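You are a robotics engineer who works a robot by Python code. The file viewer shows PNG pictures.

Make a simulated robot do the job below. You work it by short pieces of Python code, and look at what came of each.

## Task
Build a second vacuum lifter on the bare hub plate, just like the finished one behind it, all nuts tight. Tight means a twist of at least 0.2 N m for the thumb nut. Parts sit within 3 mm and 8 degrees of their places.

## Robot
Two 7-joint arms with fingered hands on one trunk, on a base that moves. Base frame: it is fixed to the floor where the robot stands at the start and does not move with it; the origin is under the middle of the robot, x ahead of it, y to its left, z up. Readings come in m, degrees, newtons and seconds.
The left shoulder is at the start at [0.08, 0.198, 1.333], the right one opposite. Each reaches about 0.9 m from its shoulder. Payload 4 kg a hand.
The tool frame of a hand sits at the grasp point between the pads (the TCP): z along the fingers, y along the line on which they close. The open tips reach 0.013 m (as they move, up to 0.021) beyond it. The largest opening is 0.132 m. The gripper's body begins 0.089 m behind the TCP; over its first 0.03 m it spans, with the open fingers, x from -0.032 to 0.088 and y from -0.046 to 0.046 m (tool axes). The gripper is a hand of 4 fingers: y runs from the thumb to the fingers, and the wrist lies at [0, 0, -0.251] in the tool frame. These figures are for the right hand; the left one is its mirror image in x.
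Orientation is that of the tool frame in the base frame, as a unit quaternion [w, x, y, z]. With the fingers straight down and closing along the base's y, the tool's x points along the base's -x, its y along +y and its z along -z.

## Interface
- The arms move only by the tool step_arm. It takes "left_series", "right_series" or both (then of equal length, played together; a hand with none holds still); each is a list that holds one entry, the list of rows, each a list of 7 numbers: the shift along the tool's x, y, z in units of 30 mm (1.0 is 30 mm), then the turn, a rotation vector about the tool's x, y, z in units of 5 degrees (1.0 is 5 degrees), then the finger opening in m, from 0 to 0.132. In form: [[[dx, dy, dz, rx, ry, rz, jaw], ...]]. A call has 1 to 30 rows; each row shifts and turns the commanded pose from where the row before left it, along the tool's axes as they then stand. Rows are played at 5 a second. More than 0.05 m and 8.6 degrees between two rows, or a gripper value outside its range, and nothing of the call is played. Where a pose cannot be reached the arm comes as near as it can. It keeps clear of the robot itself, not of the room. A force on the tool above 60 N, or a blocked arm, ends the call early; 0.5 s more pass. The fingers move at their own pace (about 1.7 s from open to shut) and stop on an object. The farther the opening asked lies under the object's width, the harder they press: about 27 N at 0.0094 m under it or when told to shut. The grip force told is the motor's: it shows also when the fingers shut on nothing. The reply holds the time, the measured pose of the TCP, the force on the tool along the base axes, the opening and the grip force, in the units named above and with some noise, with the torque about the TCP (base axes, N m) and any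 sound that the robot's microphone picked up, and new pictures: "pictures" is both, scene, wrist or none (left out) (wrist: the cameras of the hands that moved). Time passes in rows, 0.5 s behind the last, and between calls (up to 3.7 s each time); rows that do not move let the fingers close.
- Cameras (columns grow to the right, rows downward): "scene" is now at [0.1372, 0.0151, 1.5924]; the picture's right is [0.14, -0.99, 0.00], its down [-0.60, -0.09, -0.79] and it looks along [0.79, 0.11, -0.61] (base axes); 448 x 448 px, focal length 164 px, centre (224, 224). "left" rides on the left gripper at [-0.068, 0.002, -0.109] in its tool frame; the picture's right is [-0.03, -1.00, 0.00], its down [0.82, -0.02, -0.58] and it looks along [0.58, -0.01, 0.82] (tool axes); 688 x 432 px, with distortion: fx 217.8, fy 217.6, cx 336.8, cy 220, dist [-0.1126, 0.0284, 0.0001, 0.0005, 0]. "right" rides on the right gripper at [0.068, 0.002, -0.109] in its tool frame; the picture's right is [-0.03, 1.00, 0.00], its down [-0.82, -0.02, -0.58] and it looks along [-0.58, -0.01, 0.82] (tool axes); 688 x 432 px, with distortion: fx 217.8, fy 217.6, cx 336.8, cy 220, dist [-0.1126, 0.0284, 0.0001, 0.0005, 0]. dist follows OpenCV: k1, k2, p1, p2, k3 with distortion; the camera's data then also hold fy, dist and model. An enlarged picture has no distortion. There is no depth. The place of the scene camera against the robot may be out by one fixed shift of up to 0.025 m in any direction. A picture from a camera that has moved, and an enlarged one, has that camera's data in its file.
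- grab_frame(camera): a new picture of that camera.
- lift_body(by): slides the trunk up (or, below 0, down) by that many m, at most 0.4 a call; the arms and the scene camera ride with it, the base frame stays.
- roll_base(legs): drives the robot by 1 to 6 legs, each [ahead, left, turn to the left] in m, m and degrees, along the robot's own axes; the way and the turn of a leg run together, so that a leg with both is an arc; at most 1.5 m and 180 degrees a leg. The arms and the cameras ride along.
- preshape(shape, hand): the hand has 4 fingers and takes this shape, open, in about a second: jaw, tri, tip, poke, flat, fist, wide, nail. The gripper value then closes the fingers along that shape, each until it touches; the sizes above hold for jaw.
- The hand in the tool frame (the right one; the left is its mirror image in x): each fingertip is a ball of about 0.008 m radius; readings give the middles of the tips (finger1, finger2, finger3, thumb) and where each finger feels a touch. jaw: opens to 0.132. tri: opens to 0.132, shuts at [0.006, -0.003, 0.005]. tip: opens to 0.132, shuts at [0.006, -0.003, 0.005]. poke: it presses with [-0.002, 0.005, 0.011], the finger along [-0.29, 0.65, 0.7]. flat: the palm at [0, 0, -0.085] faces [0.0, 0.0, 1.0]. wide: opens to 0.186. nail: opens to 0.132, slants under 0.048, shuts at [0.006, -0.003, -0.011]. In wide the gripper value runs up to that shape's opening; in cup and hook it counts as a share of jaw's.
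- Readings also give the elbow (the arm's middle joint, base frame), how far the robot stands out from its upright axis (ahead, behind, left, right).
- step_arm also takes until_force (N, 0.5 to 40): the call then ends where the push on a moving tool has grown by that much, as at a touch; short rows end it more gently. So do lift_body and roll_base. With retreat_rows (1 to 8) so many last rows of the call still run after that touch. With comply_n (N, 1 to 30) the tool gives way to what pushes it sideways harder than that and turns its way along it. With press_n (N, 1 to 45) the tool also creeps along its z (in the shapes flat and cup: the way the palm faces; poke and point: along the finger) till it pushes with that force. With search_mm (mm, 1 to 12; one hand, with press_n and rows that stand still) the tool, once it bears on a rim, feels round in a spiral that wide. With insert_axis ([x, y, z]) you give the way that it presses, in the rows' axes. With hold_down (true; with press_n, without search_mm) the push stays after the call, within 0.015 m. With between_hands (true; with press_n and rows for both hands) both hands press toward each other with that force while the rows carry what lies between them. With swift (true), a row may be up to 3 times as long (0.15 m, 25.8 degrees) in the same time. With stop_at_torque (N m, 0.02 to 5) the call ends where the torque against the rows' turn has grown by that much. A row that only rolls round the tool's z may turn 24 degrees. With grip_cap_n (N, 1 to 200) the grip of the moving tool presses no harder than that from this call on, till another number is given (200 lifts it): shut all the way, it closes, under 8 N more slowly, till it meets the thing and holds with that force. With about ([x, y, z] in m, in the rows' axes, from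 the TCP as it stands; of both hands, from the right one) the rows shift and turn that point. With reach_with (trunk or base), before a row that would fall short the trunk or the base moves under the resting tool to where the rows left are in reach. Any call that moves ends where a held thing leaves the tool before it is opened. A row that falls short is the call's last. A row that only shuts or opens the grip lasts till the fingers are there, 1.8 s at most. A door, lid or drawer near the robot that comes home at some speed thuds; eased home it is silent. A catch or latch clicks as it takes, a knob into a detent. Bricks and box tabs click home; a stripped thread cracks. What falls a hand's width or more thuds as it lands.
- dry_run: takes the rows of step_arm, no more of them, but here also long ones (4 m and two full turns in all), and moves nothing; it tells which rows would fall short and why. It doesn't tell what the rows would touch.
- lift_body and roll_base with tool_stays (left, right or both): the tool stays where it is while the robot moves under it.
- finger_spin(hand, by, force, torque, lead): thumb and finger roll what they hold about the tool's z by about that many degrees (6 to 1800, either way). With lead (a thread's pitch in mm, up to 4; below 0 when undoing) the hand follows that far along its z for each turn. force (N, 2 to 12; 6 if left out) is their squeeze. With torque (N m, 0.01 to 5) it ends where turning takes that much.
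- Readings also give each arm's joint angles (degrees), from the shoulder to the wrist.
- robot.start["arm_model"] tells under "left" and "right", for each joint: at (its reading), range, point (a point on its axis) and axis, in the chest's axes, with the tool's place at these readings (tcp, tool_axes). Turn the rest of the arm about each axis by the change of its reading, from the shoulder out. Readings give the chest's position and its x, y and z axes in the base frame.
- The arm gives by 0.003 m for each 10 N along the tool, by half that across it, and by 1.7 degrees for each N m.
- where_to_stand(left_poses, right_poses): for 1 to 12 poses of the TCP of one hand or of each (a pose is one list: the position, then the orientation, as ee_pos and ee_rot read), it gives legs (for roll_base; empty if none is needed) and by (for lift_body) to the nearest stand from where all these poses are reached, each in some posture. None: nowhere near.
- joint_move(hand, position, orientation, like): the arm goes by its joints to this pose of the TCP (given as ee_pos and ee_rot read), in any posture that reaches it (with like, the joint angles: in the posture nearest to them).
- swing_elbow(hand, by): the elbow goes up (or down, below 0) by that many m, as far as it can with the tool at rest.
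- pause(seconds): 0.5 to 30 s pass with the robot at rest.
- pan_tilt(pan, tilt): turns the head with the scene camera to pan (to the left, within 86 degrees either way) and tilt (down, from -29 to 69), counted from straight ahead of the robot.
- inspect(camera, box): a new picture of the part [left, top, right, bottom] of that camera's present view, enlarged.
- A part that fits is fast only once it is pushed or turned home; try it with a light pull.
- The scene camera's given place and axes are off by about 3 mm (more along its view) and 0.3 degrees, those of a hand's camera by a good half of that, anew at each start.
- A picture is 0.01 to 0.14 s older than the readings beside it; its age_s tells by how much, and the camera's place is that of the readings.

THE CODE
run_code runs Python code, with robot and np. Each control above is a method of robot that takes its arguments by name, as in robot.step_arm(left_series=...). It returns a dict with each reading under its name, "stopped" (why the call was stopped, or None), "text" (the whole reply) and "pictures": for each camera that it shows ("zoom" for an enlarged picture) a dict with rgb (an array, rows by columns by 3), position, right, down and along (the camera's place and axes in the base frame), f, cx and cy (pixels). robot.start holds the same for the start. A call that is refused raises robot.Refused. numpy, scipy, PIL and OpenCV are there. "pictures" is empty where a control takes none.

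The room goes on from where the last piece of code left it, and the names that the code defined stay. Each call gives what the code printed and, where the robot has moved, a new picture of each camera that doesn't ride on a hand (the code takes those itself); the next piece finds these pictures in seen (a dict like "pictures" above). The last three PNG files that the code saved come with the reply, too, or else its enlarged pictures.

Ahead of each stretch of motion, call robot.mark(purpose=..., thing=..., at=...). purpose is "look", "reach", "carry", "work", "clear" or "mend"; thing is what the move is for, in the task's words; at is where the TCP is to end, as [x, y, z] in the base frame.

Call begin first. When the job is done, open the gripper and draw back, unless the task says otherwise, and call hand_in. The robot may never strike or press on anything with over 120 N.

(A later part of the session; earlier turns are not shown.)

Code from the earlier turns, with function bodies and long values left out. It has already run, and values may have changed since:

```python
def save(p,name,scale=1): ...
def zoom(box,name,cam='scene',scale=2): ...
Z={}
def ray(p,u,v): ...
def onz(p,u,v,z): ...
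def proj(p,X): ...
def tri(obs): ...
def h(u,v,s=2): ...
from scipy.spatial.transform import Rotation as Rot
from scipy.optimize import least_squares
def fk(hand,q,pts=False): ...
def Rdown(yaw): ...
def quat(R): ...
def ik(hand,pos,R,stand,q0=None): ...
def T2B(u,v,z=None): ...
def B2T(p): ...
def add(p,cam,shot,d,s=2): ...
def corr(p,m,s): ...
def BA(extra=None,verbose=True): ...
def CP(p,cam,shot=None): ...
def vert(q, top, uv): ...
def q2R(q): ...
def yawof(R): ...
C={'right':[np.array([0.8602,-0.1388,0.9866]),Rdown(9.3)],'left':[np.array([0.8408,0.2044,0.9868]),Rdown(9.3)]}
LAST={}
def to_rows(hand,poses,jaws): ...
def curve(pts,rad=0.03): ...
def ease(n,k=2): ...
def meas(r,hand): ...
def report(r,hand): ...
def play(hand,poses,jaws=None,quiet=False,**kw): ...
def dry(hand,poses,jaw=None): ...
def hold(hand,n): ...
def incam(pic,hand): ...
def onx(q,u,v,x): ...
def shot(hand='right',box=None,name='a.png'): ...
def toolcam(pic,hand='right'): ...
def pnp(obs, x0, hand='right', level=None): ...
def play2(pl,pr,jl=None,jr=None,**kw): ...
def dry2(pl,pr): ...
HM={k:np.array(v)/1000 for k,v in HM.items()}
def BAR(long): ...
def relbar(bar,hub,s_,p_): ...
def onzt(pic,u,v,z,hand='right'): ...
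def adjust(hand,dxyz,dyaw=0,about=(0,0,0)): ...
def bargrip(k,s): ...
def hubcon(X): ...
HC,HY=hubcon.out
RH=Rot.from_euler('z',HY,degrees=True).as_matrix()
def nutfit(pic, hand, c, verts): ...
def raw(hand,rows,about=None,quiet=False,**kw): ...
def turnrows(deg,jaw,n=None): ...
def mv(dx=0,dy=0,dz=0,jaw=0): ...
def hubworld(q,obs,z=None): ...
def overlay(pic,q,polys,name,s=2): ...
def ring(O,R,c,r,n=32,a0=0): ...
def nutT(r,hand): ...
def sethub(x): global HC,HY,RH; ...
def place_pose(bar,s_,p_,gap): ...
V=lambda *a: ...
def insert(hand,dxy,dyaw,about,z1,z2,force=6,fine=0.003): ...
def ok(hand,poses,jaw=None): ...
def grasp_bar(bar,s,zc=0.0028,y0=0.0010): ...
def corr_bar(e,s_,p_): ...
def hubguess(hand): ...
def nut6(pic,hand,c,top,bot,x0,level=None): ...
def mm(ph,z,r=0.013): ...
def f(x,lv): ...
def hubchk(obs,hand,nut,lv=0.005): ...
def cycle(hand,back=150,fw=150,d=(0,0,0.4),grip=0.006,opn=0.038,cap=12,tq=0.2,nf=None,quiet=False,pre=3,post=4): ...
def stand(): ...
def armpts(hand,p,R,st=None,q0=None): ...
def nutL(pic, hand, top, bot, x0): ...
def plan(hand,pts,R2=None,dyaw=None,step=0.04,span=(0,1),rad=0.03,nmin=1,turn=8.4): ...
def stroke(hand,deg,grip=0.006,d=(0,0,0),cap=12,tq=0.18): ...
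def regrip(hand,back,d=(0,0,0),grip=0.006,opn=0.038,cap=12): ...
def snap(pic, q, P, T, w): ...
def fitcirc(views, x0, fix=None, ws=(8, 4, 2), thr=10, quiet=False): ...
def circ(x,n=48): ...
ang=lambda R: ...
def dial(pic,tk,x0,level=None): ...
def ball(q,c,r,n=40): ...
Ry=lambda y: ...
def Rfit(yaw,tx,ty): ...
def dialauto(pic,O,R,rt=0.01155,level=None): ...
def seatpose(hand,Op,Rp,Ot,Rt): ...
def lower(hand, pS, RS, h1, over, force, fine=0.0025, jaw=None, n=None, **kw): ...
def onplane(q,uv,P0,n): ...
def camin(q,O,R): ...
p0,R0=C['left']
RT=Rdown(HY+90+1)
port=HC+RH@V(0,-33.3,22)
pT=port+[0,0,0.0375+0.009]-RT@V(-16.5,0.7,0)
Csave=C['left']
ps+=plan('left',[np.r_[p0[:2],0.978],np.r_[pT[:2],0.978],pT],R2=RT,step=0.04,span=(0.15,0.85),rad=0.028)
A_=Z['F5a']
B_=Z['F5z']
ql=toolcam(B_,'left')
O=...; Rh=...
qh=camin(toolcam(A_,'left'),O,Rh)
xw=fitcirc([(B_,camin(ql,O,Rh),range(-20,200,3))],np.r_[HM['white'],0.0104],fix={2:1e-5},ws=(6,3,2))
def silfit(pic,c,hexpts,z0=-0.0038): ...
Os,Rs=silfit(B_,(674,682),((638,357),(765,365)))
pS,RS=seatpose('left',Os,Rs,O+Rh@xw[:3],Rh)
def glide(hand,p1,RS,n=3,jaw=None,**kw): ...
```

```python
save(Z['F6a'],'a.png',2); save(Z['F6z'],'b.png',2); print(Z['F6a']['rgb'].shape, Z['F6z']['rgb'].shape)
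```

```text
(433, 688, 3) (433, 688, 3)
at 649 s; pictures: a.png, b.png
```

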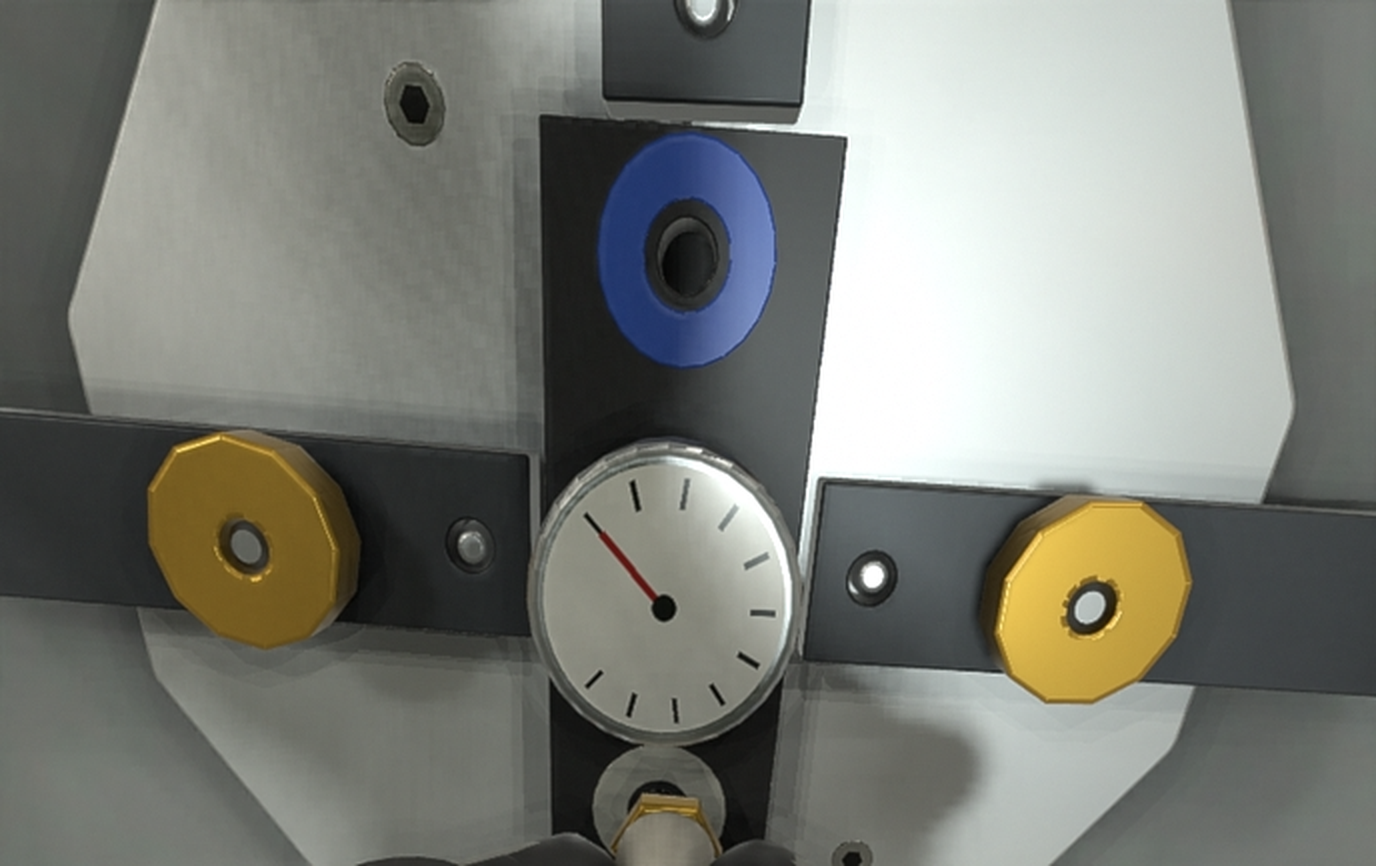

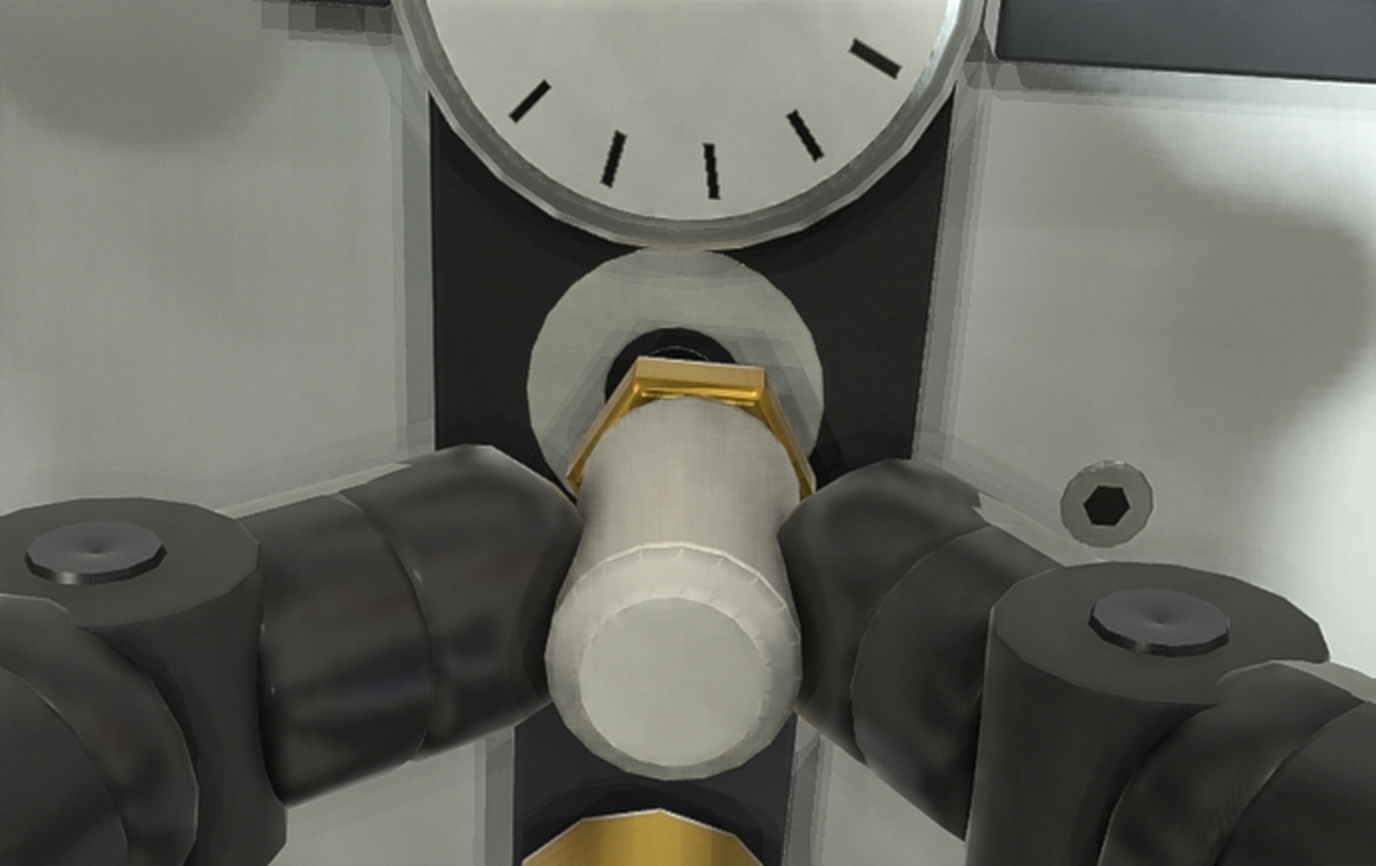

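```python
a=Z['F6a']; z=Z['F6z']
obs=[(a,HM['scrF'],414,104),(a,HM['sF'],245,546),(a,HM['pF'],471,544),(a,HM['pB'],873,577),(a,HM['sB'],1091,607),(z,HM['scrB'],1106,505),(a,HM['scrB'],852,858)]
O,Rh=hubchk(obs,'left',(0.44,-33.39))
qz=camin(toolcam(z,'left'),O,Rh); qa=camin(toolcam(a,'left'),O,Rh)
xw2=fitcirc([(z,qz,list(range(-10,195,4)))],[0.0004,-0.0334,0.022,0.0105],fix={2:1e-6})
xb2=fitcirc([(a,qa,None)],[0.0,0.0333,0.022,0.0105],fix={2:1e-6})
tip=Rh.T@(Os+Rs@V(0,0,-10)-O); print('tip in hub',tip*1000); print('axis',Rh.T@Rs[:,2], 'x',Rh.T@Rs[:,0])
Oh=Rh.T@(Os-O); Rsh=Rh.T@Rs
overlay(z,qz,[(circ(xw2),(255,0,0)),(ring(Oh,Rsh,[0,0,0],0.008,6,0),(0,255,0)),(ring(Oh,Rsh,[0,0,0.0314],0.00495),(0,255,0)),(ring(Oh,Rsh,[0,0,-0.01],0.003),(0,255,255))],'a.png')
```

```text
pnp [-50.31  -0.01  61.36] yaw,tilt [-91.98   0.06  -0.18] rms 0.85
stud at bar top [-16.9    0.71  51.47] hub world [ 0.7849 -0.0092  0.8751] 33.24
[ -0.3  -33.3   22.    10.42] median px 0.05 n 72
[-0.72 33.32 22.   10.33] median px 0.04 n 110
tip in hub [  1.5888 -33.524   23.8704]
axis [-0.0298 -0.0078  0.9995] x [ 0.9996 -0.0005  0.0298]
at 649 s; pictures: a.png
```

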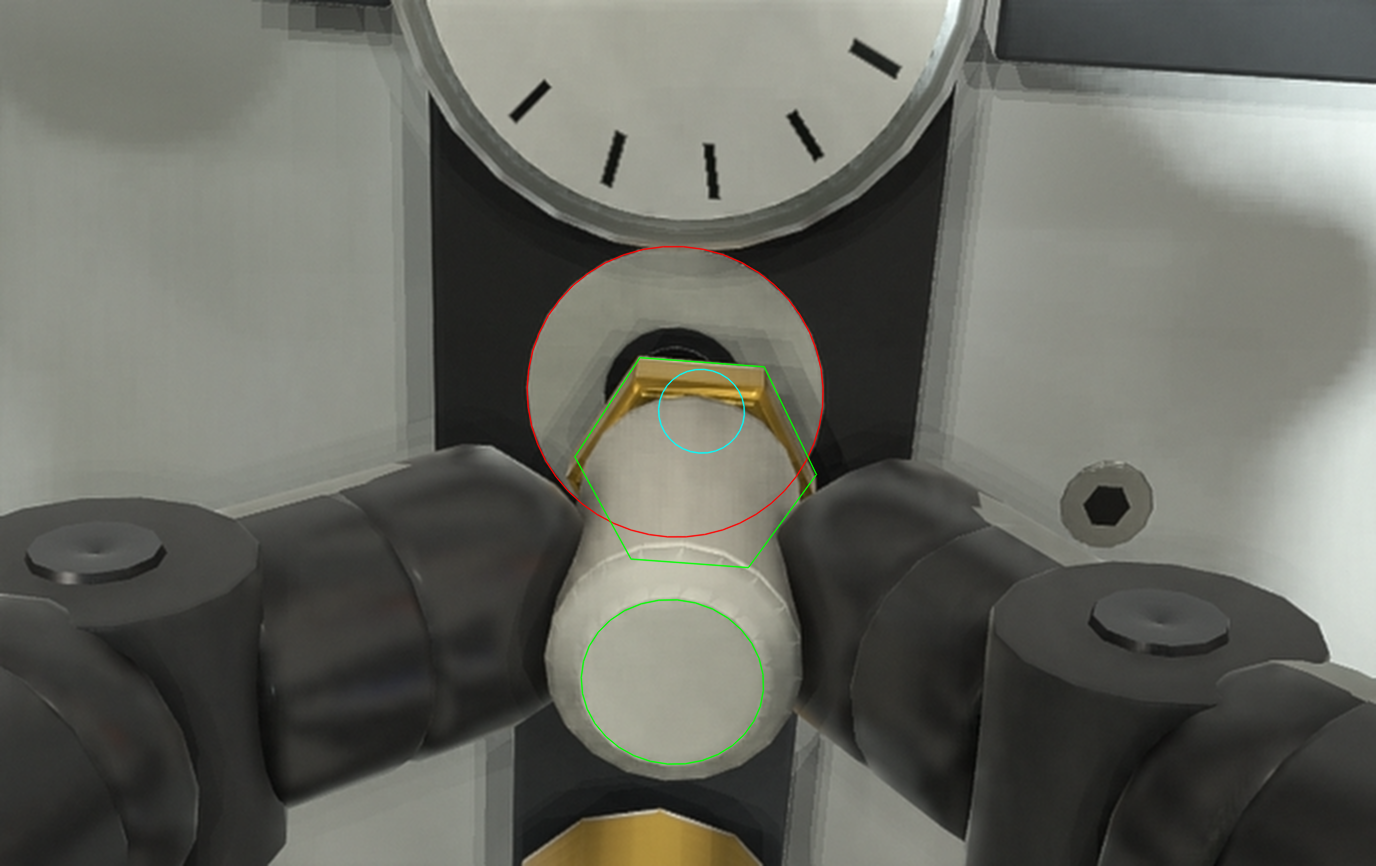

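```python
print(meas(LAST['r'],'left'))
```

```text
(array([ 0.815 , -0.0487,  0.937 ]), array([[ 0.577 , -0.8166, -0.0183],
       [-0.8167, -0.5765, -0.0266],
       [ 0.0112,  0.0302, -0.9995]]))
at 649 s; pictures: none, as the robot has not moved
```

```python
def hubfit(obs,hand,r=None,lv=0.003):
    p,R=meas(r or LAST['r'],hand); qs={id(o[0]):toolcam(o[0],hand) for o in obs}
    def Rm(x): return R.T@Rot.from_rotvec([x[4],x[5],0]).as_matrix()@Rot.from_euler('z',x[3]).as_matrix()
    def f(x):
        Rr=Rm(x); e=np.concatenate([proj(qs[id(pp)],x[:3]+Rr@np.array(X))[0]-h(u,v) for pp,X,u,v in obs]); return np.r_[e,x[4:6]/lv]
    s=least_squares(f,np.r_[R.T@(HC-p),np.radians(HY),0,0],x_scale=[.001]*3+[.01]*3)
    print('hub in tool',(s.x[:3]*1000).round(2),'world',(p+R@s.x[:3]).round(4),'yaw,tilt',np.degrees(s.x[3:]).round(2),'rms',np.sqrt(np.mean(s.fun**2)).round(2))
    return s.x[:3],Rm(s.x)
O,Rh=hubfit(obs,'left')
qz=camin(toolcam(z,'left'),O,Rh); qa=camin(toolcam(a,'left'),O,Rh)
xw2=fitcirc([(z,qz,list(range(-10,195,4)))],[0.0004,-0.0334,0.022,0.0105],fix={2:1e-6})
xb2=fitcirc([(a,qa,None)],[0.0,0.0333,0.022,0.0105],fix={2:1e-6})
tip=Rh.T@(Os+Rs@V(0,0,-10)-O); print('tip in hub',tip*1000); print('axis',Rh.T@Rs[:,2], 'x',Rh.T@Rs[:,0])
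pS,RS=seatpose('left',Os,Rs,O+Rh@xw2[:3],Rh); print(pS-C['left'][0], np.degrees(Rot.from_matrix(RS@C['left'][1].T).as_rotvec()))
```

```text
hub in tool [-50.46   0.04  61.42] world [ 0.7847 -0.0091  0.8751] yaw,tilt [33.35  0.04  0.06] rms 0.74
[  0.34 -33.35  22.    10.46] median px 0.19 n 72
[ 0.01 33.37 22.   10.32] median px 0.05 n 110
tip in hub [  2.2749 -33.4291  24.2131]
axis [-0.0014  0.0023  1.    ] x [ 1.     -0.0021  0.0014]
[-0.0016 -0.001  -0.0122] [0.0668 0.1377 0.12  ]
at 649 s; pictures: none, as the robot has not moved
```

```python
robot.mark(purpose='carry',thing='silencer into the white port of the manifold',at=[float(x) for x in pS])
r=glide('left',pS+[0,0,0.0115],RS,n=2)
Z['F7z']=robot.inspect(camera='left',box=[272,150,410,237])['pictures']['zoom'] if False else None
def rebox(pic,hand):
    # the box of the plain picture that an earlier enlarged picture showed
    q0=robot.grab_frame(camera=hand)['pictures'][hand]; a_=toolcam(pic,hand); return a_,q0
print({k:v for k,v in z.items() if k not in('rgb','_g')})
Z['F7']=shot('left',None,'a.png')
```

```text
t=649.2 left pos [ 0.813  -0.0503  0.9367] d(mm) [-1.4  0.1 -1.2] yaw 125.22 drot [-0.1  -0.22 -0.29] F [-0.5, 0.1, 1.0] T [0.0, 0.0, -0.01] open 0.0059 grip 12.6 stopped None
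    left_fingertips: [[-0.0177, 0.0126, 0.0055], [0.0182, 0.0053, 0.0042], [0.0176, -0.0049, 0.0042], [-0.018, -0.0124, 0.0051]]
    left_touch: [[-0.019, 0.0076, 0.0051], -, -, [-0.0184, -0.0072, 0.0054]]
    left_joint angles: [-29.6, 15.2, 10.5, 85.5, 123.9, 145.4, -1.8]
    left joints allow a turn about the tool's z of: [180.0, -170.0]
    chest position: [0.3523, -0.0951, 1.4098]
{'position': array([0.7756, 0.0101, 1.045 ]), 'right': array([ 0.8019,  0.5965, -0.0337]), 'down': array([ 0.4992, -0.6381,  0.5861]), 'along': array([ 0.3282, -0.4868, -0.8095]), 'f': 1073.3, 'cx': 353.1, 'cy': 507.1, 'age_s': 0.118}
at 649 s; pictures: scene, a.png
```

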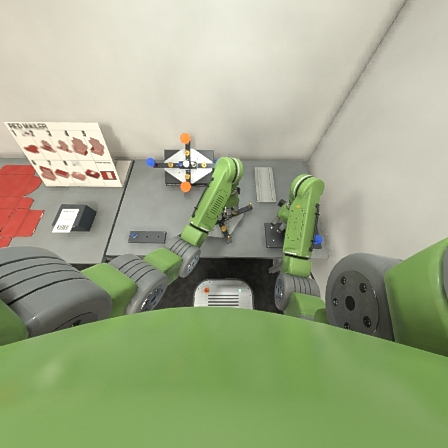

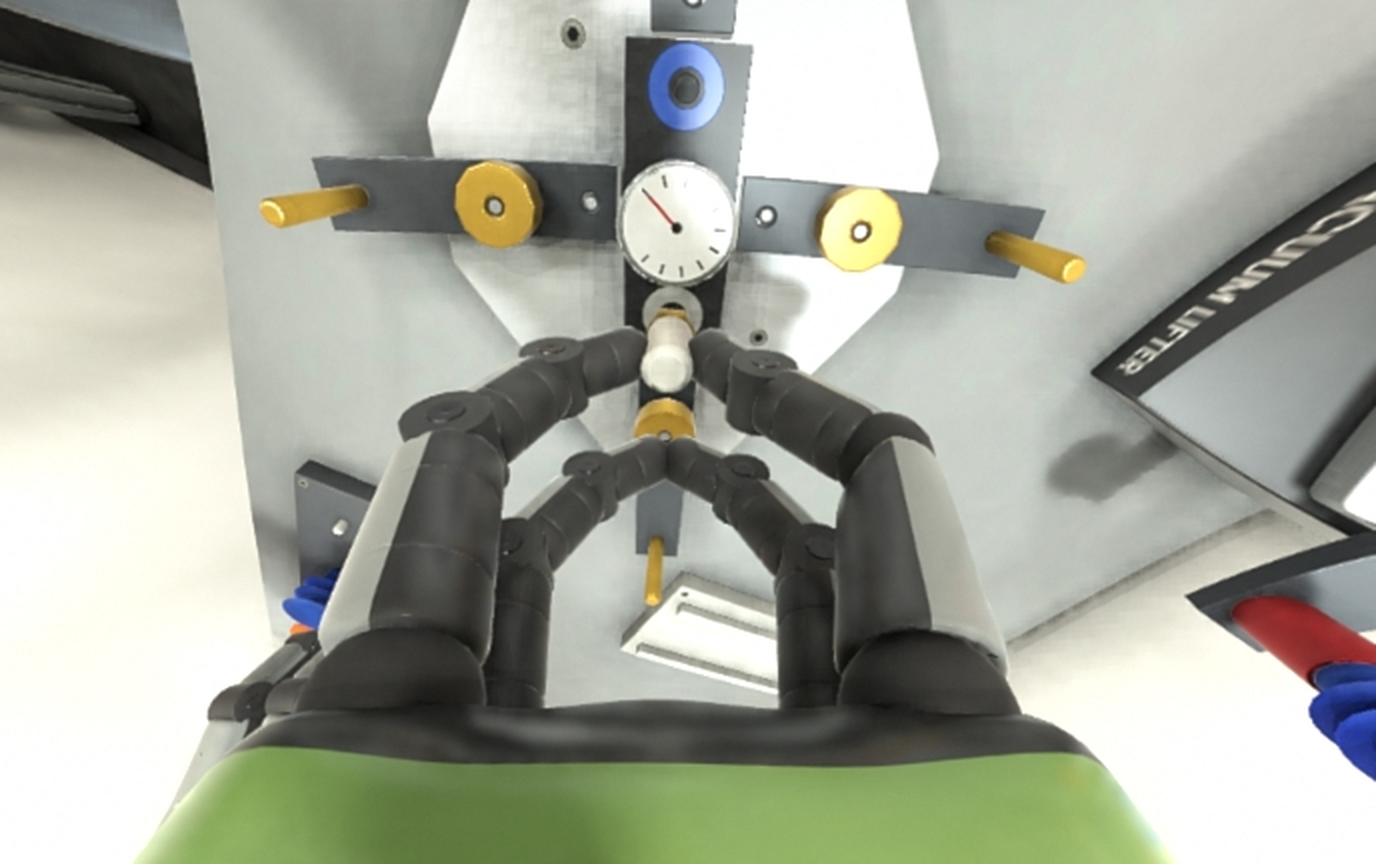

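```python
z=Z['F7z']=shot('left',[266,112,406,200],'a.png')
p,R=meas(LAST['r'],'left')
# hub orientation from the level prior; centre from the white ring
Rh=R.T@RH; O=R.T@(np.array([0.7847,-0.0091,0.8751])-p)
qz=camin(toolcam(z,'left'),O,Rh)
xw2=fitcirc([(z,qz,list(range(-10,195,4)))],[0.0004,-0.0334,0.022,0.0105],fix={2:1e-6})
tip=Rh.T@(Os+Rs@V(0,0,-10)-O); print('tip in hub',tip*1000)
Oh=Rh.T@(Os-O); Rsh=Rh.T@Rs
overlay(z,qz,[(circ(xw2),(255,0,0)),(ring(Oh,Rsh,[0,0,0],0.008,6,0),(0,255,0)),(ring(Oh,Rsh,[0,0,0.0314],0.00495),(0,255,0)),(ring(Oh,Rsh,[0,0,-0.01],0.003),(0,255,255))],'a.png')
```

```text
[ -0.4  -33.33  22.    10.45] median px 0.04 n 72
tip in hub [ -0.2677 -33.7492  23.8261]
at 649 s; pictures: a.png
```

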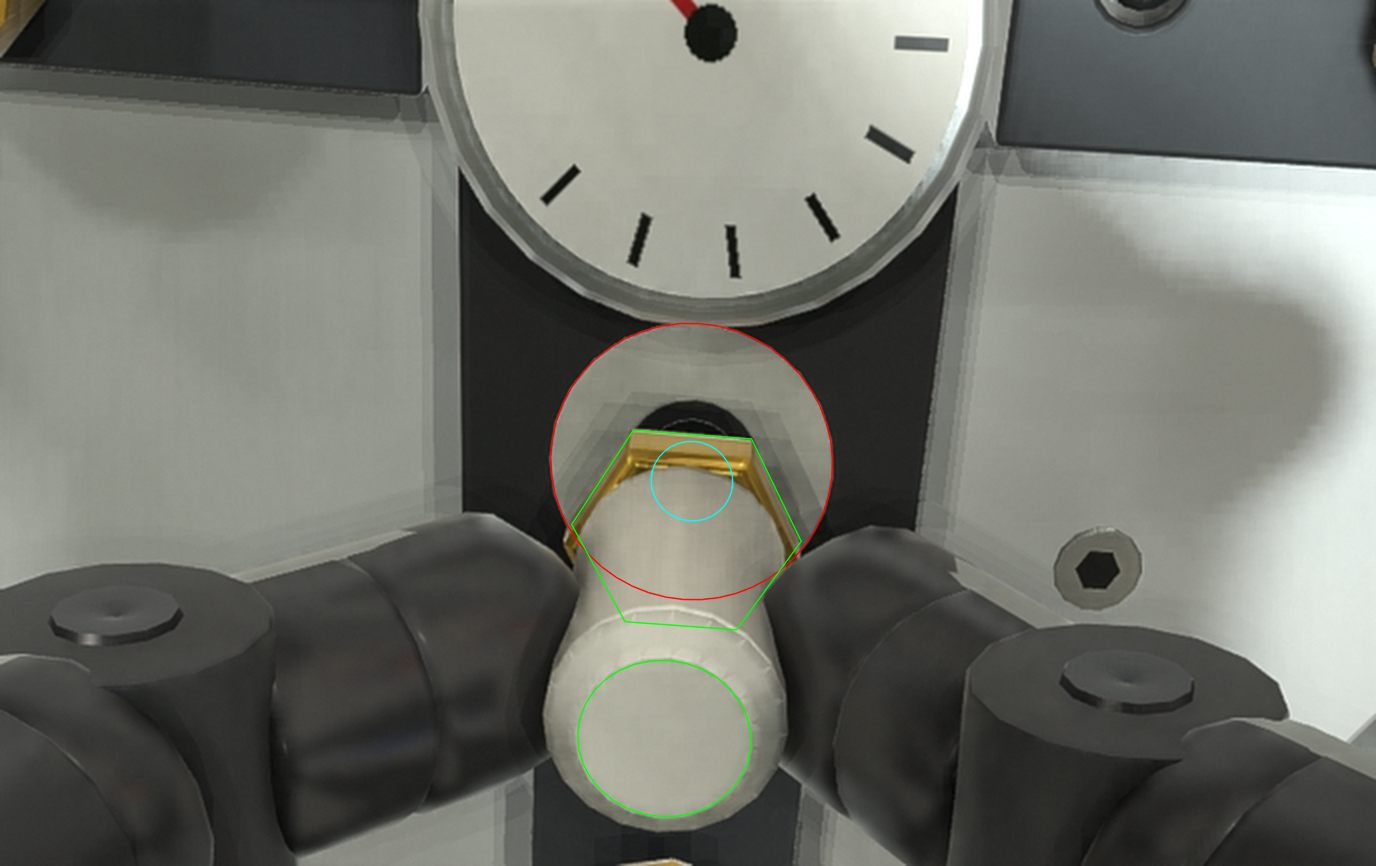

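```python
pS,RS=seatpose('left',Os,Rs,O+Rh@xw2[:3],Rh); RS=C['left'][1].copy()
d=R@(O+Rh@xw2[:3]-(Os+Rs@V(0,0,-10))); print(d*1000)
pS=C['left'][0]+np.r_[d[:2],d[2]-0.010]
r=lower('left',pS,RS,0.0105,0.003,5,n=1)
```

```text
[-0.3438  0.2788 -1.8261]
t=651.4 left pos [ 0.8138 -0.0495  0.9247] d(mm) [-0.3  0.6  1.6] yaw 125.22 drot [-0.1  -0.22 -0.29] F [0.4, -0.7, 1.0] T [0.0, 0.05, -0.01] open 0.0069 grip 12.3 stopped stopped in row 8 (left hand): the force on the tool changed by as much as was asked; the commanded pose now lies on the row's line, as far along as the tool got
    left_fingertips: [[-0.0177, 0.0126, 0.0055], [0.0182, 0.0053, 0.0042], [0.0176, -0.0049, 0.0042], [-0.0178, -0.0114, 0.0043]]
    left_touch: [[-0.019, 0.007, 0.0051], -, -, [-0.0176, -0.0073, 0.005]]
    left_joint angles: [-29.7, 15.6, 8.8, 85.0, 126.7, 141.7, 1.1]
    left joints allow a turn about the tool's z of: [180.0, -170.0]
    chest position: [0.3525, -0.0953, 1.4098]
    heard: snap
    stopped in row 8 (left hand): the force on the tool changed by as much as was asked; the commanded pose now lies on the row's line, as far along as the tool got
went down 12.0 of 11.8
at 651 s; pictures: scene
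```

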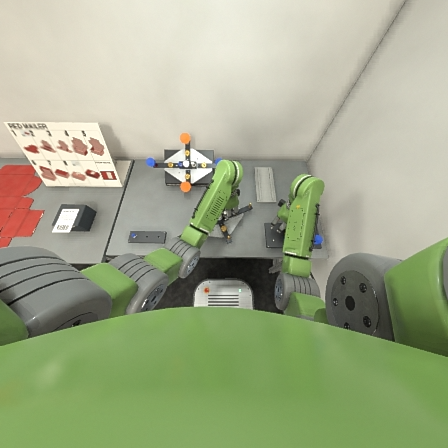

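```python
Z['F8']=shot('left',[266,112,406,200],'b.png')
p0=C['left'][0].copy(); R0=C['left'][1].copy()
robot.mark(purpose='clear',thing='silencer',at=[float(p0[0]),float(p0[1]),0.965])
FT=np.array([0.639,0.3671,0.8944]); Rg=Rdown(98.6); ph=FT-Rg@V(18.5,0.5,0)+[0,0,0.030]
r=play('left',hold('left',3),[0.03]*3)
ps=plan('left',[p0+[0,0,0.045],np.r_[ph[:2],0.972],ph],Rg,step=0.045,span=(0.15,0.9),rad=0.02)
print(len(ps),ok('left',ps)); print([ (q[0]*1000).round() for q in ps])
```

```text
t=653.2 left pos [ 0.8138 -0.0494  0.9245] d(mm) [-0.3  0.7 -0.2] yaw 125.22 drot [-0.1  -0.22 -0.29] F [-0.4, -0.7, 0.3] T [0.0, -0.01, 0.0] open 0.0303 grip 0.1 stopped None
    left_mean force: [0.15, -0.11, 0.43]
    left_fingertips: [[-0.0179, 0.0233, 0.0048], [0.0175, 0.0225, 0.0046], [0.0178, -0.022, 0.0048], [-0.0183, -0.0233, 0.005]]
    left_joint angles: [-29.6, 15.5, 8.8, 85.1, 126.9, 141.5, 1.1]
    left joints allow a turn about the tool's z of: [180.0, -170.0]
    chest position: [0.3525, -0.0951, 1.4098]
15 True
[array([814., -50., 939.]), array([812., -45., 965.]), array([796.,  -7., 970.]), array([781.,  32., 970.]), array([765.,  71., 970.]), array([749., 110., 971.]), array([733., 149., 971.]), array([717., 188., 971.]), array([701., 227., 971.]), array([685., 266., 971.]), array([669., 305., 972.]), array([653., 344., 972.]), array([638., 382., 966.]), array([637., 385., 938.]), array([637., 385., 924.])]
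at 653 s; pictures: scene, b.png
```

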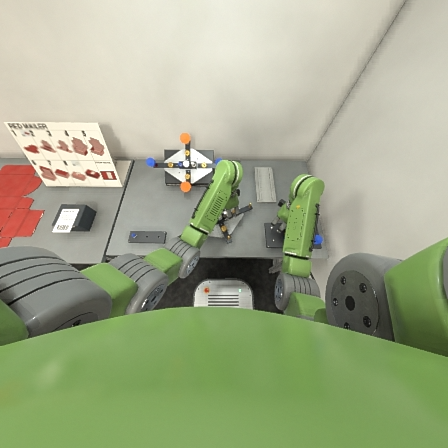

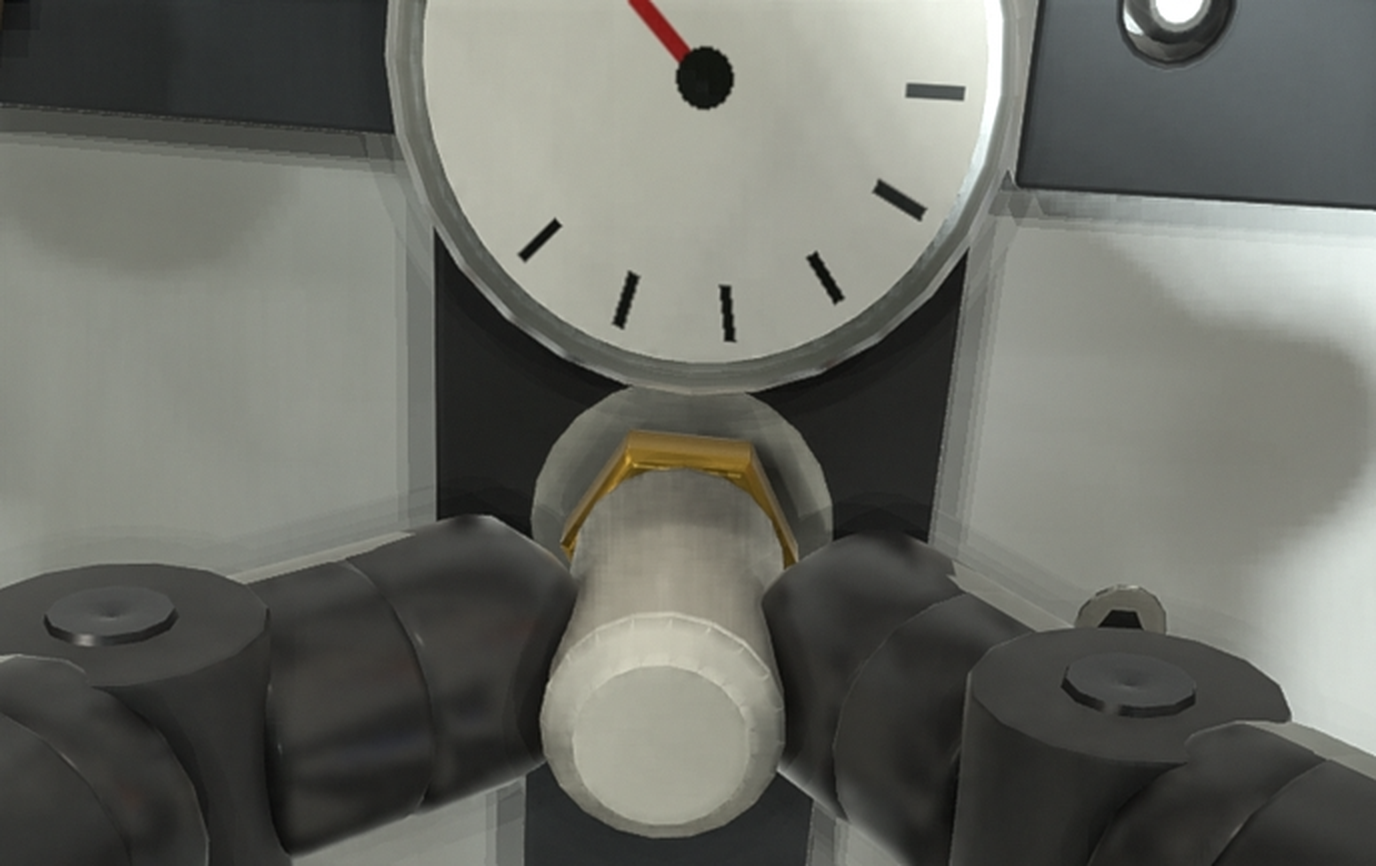

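```python
robot.mark(purpose='reach',thing='push-in fitting',at=[float(x) for x in FT-Rg@V(18.5,0.5,0)])
r=play('left',ps+[ps[-1]],0.03)
Z['P1']=shot('left',None,'a.png'); Z['P1z']=shot('left',[266,130,406,218],'b.png')
```

```text
t=657.5 left pos [0.6374 0.3849 0.9225] d(mm) [ 0.7 -0.6 -1.9] yaw 98.44 drot [-0.21 -0.42 -0.16] F [-0.3, 0.0, 0.7] T [0.0, 0.02, 0.01] open 0.0304 grip 0.0 stopped None
    left_fingertips: [[-0.0179, 0.0233, 0.0048], [0.0175, 0.0225, 0.0046], [0.0178, -0.022, 0.0048], [-0.0183, -0.0233, 0.005]]
    left_joint angles: [39.7, -15.9, 41.6, 82.3, 128.1, 137.8, -92.9]
    left joints allow a turn about the tool's z of: [90.0, -280.0]
    chest position: [0.3519, -0.0941, 1.4109]
at 658 s; pictures: scene, a.png, b.png
```

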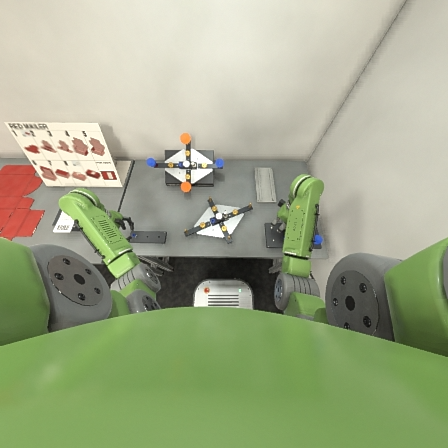

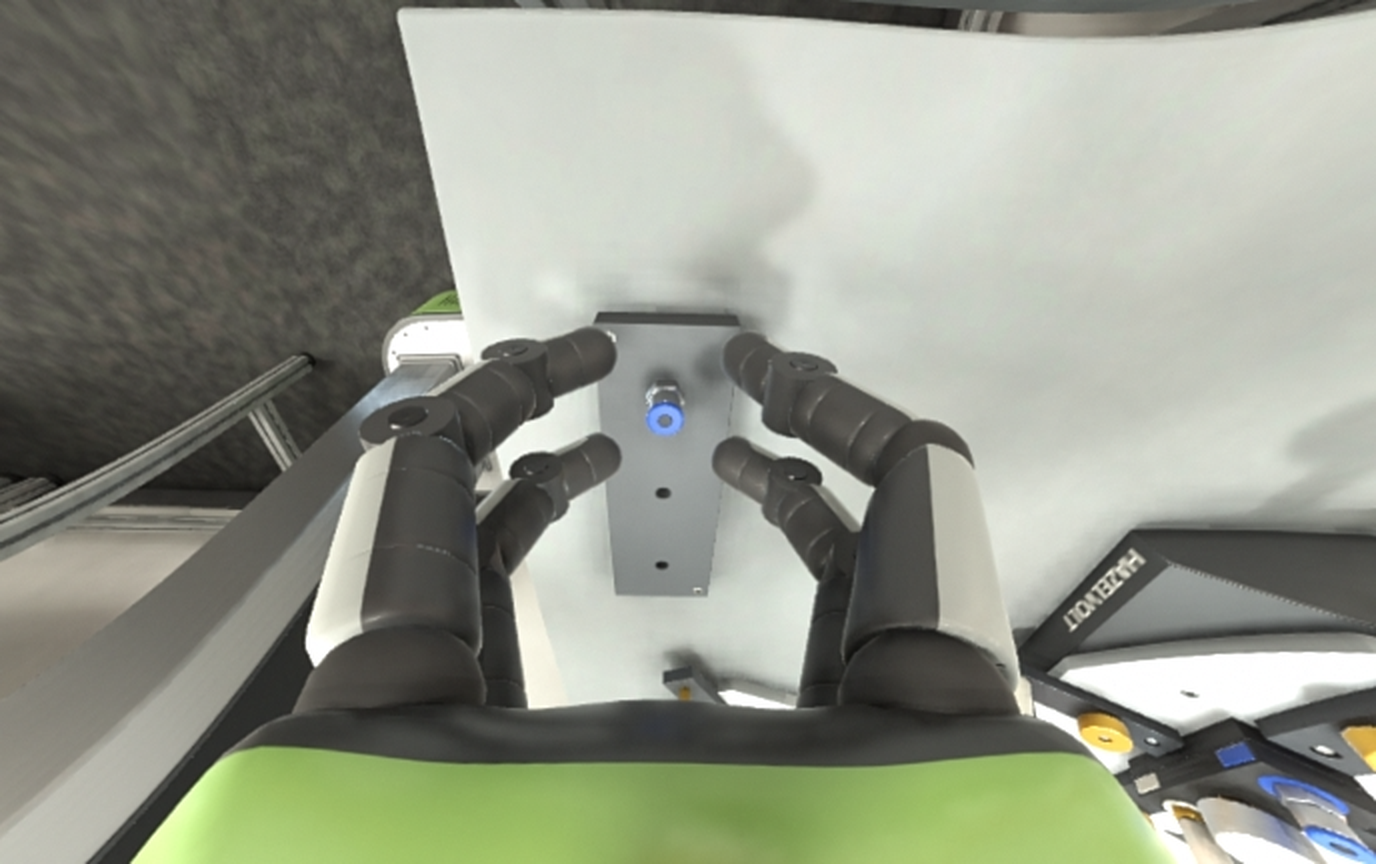

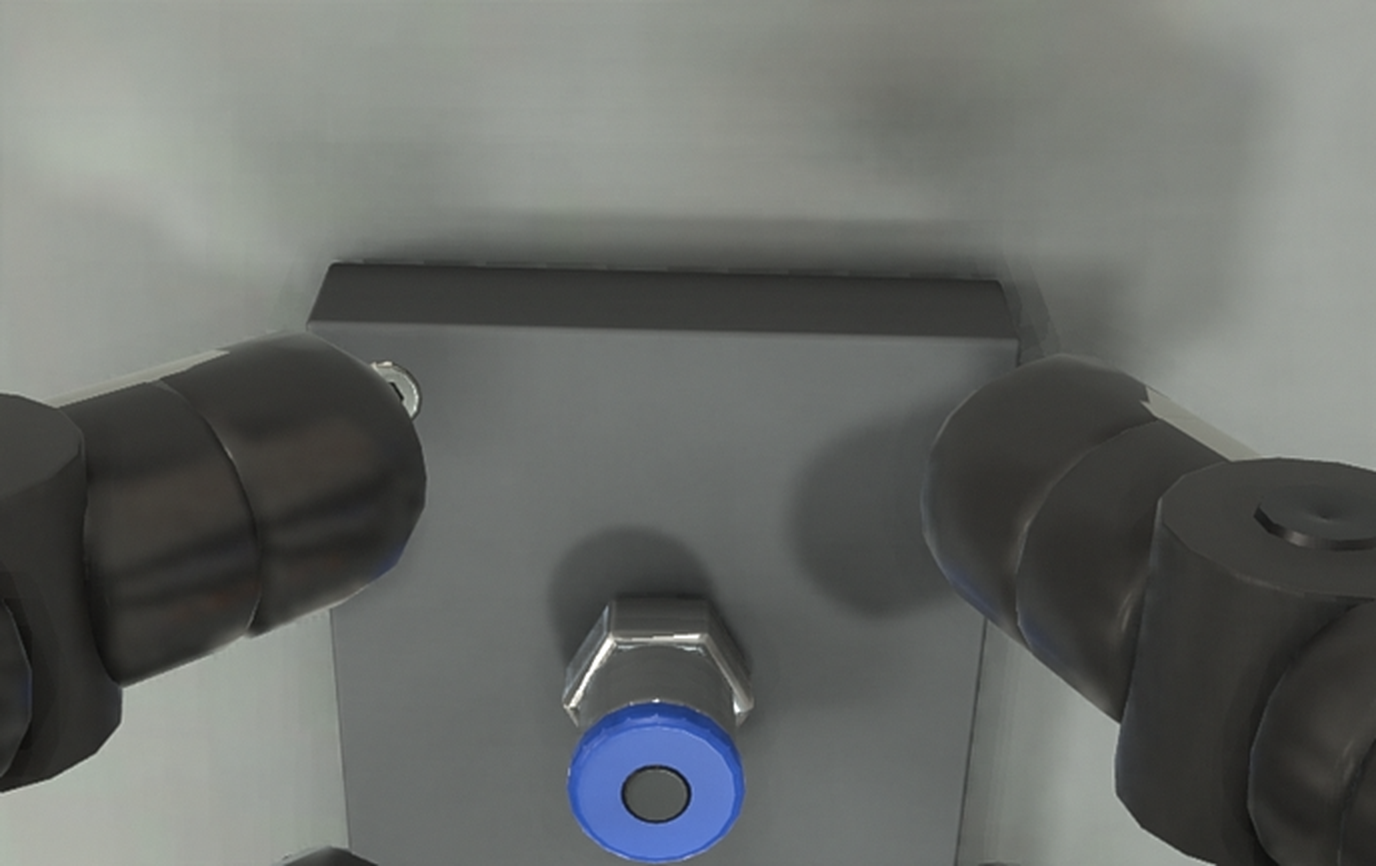

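```python
z=Z['P1y']=shot('left',[273,170,393,246],'a.png')
p,R=meas(LAST['r'],'left'); q=CP(z,'left')
print(z['f'],z['cx'],z['cy'])
x=fitcirc([(z,q,None)],np.r_[FT,0.0069],fix={2:1e-6},ws=(12,6,3))
overlay(z,q,[(circ(x),(255,0,0)),(ring(np.r_[x[:2],0.8747],Rot.from_euler('z',8.6,degrees=True).as_matrix(),[0,0,0],0.008,6,0),(0,255,0))],'a.png')
print(R.T@(x[:3]-p)*1000)
```

```text
1222.4 366.0 285.4
[638.6  365.87 894.4    7.11] median px 0.56 n 110
[18.8675  1.7907 28.1786]
at 658 s; pictures: a.png
```

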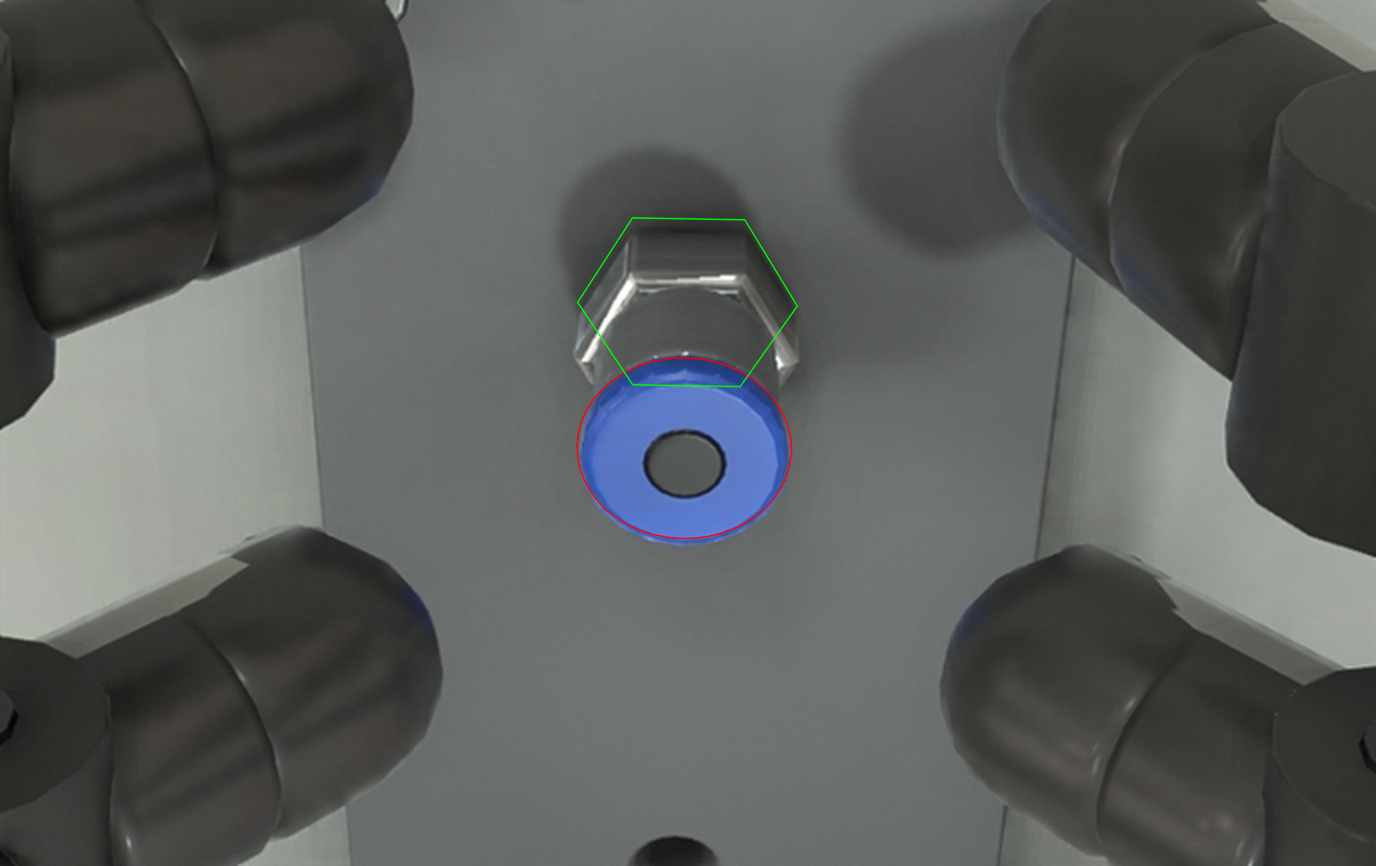

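```python
top=onz(q,*h(685,464),0.8944); hx=np.array([onz(q,*h(u,v),0.8747) for u,v in[(630,235),(746,237)]])
t=hx[1]-hx[0]; w=np.linalg.norm(t); t/=w; cb=hx.mean(0)+0.00693*np.array([t[1],-t[0],0])
print('top',top,'hex side',w,'base',cb,np.degrees(np.arctan2(t[1],t[0])))
qt=toolcam(z,'left')
print('top tool',R.T@(top-p)*1000,'base tool',R.T@(cb-p)*1000)
# far tips: innermost points
a_=onzt(z,443,668,0.0047,'left'); b_=onzt(z,940,682,0.0047,'left'); print(a_*1000,b_*1000,(a_+b_)/2*1000)
a_=onzt(z,413,100,0.0047,'left'); b_=onzt(z,998,115,0.0047,'left'); print(a_*1000,b_*1000,(a_+b_)/2*1000)
overlay(z,qt,[(np.array([[0.0185,0.0231,0.0047]]),(255,0,0)),(np.array([[0.0185,-0.0215,0.0047]]),(255,0,0))]+[((lambda c:c+0.008*(np.outer(np.cos(np.linspace(0,6.28,40)),qt['right'])+np.outer(np.sin(np.linspace(0,6.28,40)),np.cross((c-qt['position'])/np.linalg.norm(c-qt['position']),qt['right']))))(np.array(c)),(0,255,0)) for c in LAST['r']['left_fingertips']],'a.png')
```

```text
top [0.6389 0.3648 0.8944] hex side 0.008298900929978507 base [0.6388 0.3645 0.8747] 8.626248810813848
top tool [19.9735  1.6947 28.1845] base tool [20.1832  1.9089 47.8847]
[19.1278 15.0707  4.7   ] [ 19.2726 -14.1659   4.7   ] [19.2002  0.4524  4.7   ]
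[-16.8389  15.0922   4.7   ] [-16.8823 -14.3369   4.7   ] [-16.8606   0.3777   4.7   ]
at 658 s; pictures: a.png
```

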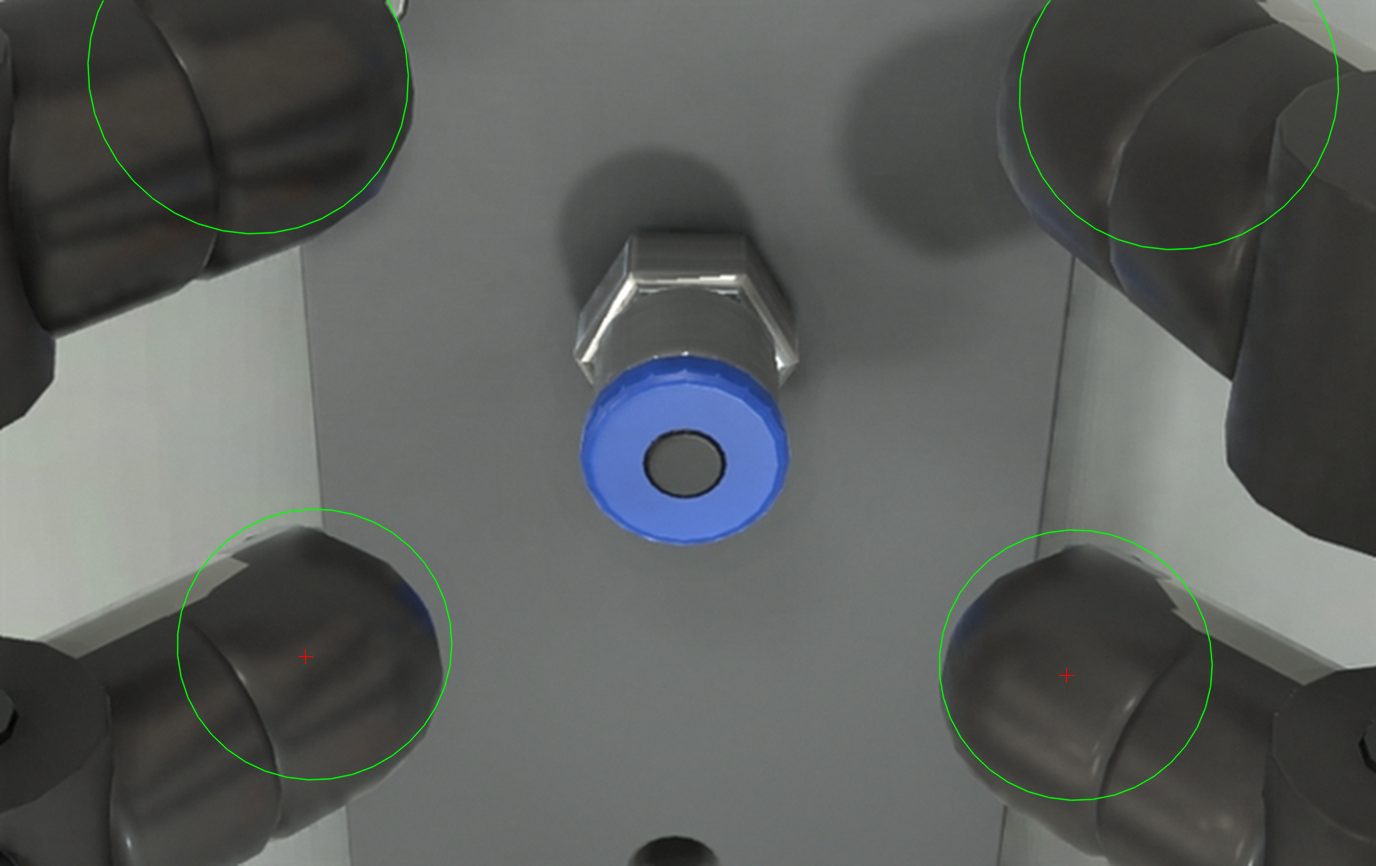

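```python
d=R@(V(20.08,1.8,47.9)-V(19.1,0.45,16.9)); pg=C['left'][0]+d
ps=plan('left',[pg],step=0.012,nmin=4)
r=play('left',ps+[ps[-1]],[0.028,0.026,0.024,0.024,0.024,0.024][:len(ps)+1] if len(ps)<=5 else 0.024)
z=Z['P2']=shot('left',[273,180,393,256],'a.png')
```

```text
t=658.6 left pos [0.6386 0.3846 0.8907] d(mm) [ 2.8  0.4 -2.7] yaw 98.11 drot [-0.14 -0.34 -0.49] F [-0.1, -0.5, 0.2] T [0.0, 0.01, 0.0] open 0.0234 grip 0.1 stopped None
    left_fingertips: [[-0.0182, 0.0178, 0.005], [0.0179, 0.0193, 0.0053], [0.0174, -0.0191, 0.0053], [-0.0178, -0.0207, 0.0047]]
    left_joint angles: [39.6, -13.8, 36.0, 82.5, 132.2, 132.0, -88.8]
    left joints allow a turn about the tool's z of: [90.0, -260.0]
    chest position: [0.3523, -0.0939, 1.4058]
at 659 s; pictures: scene, a.png
```

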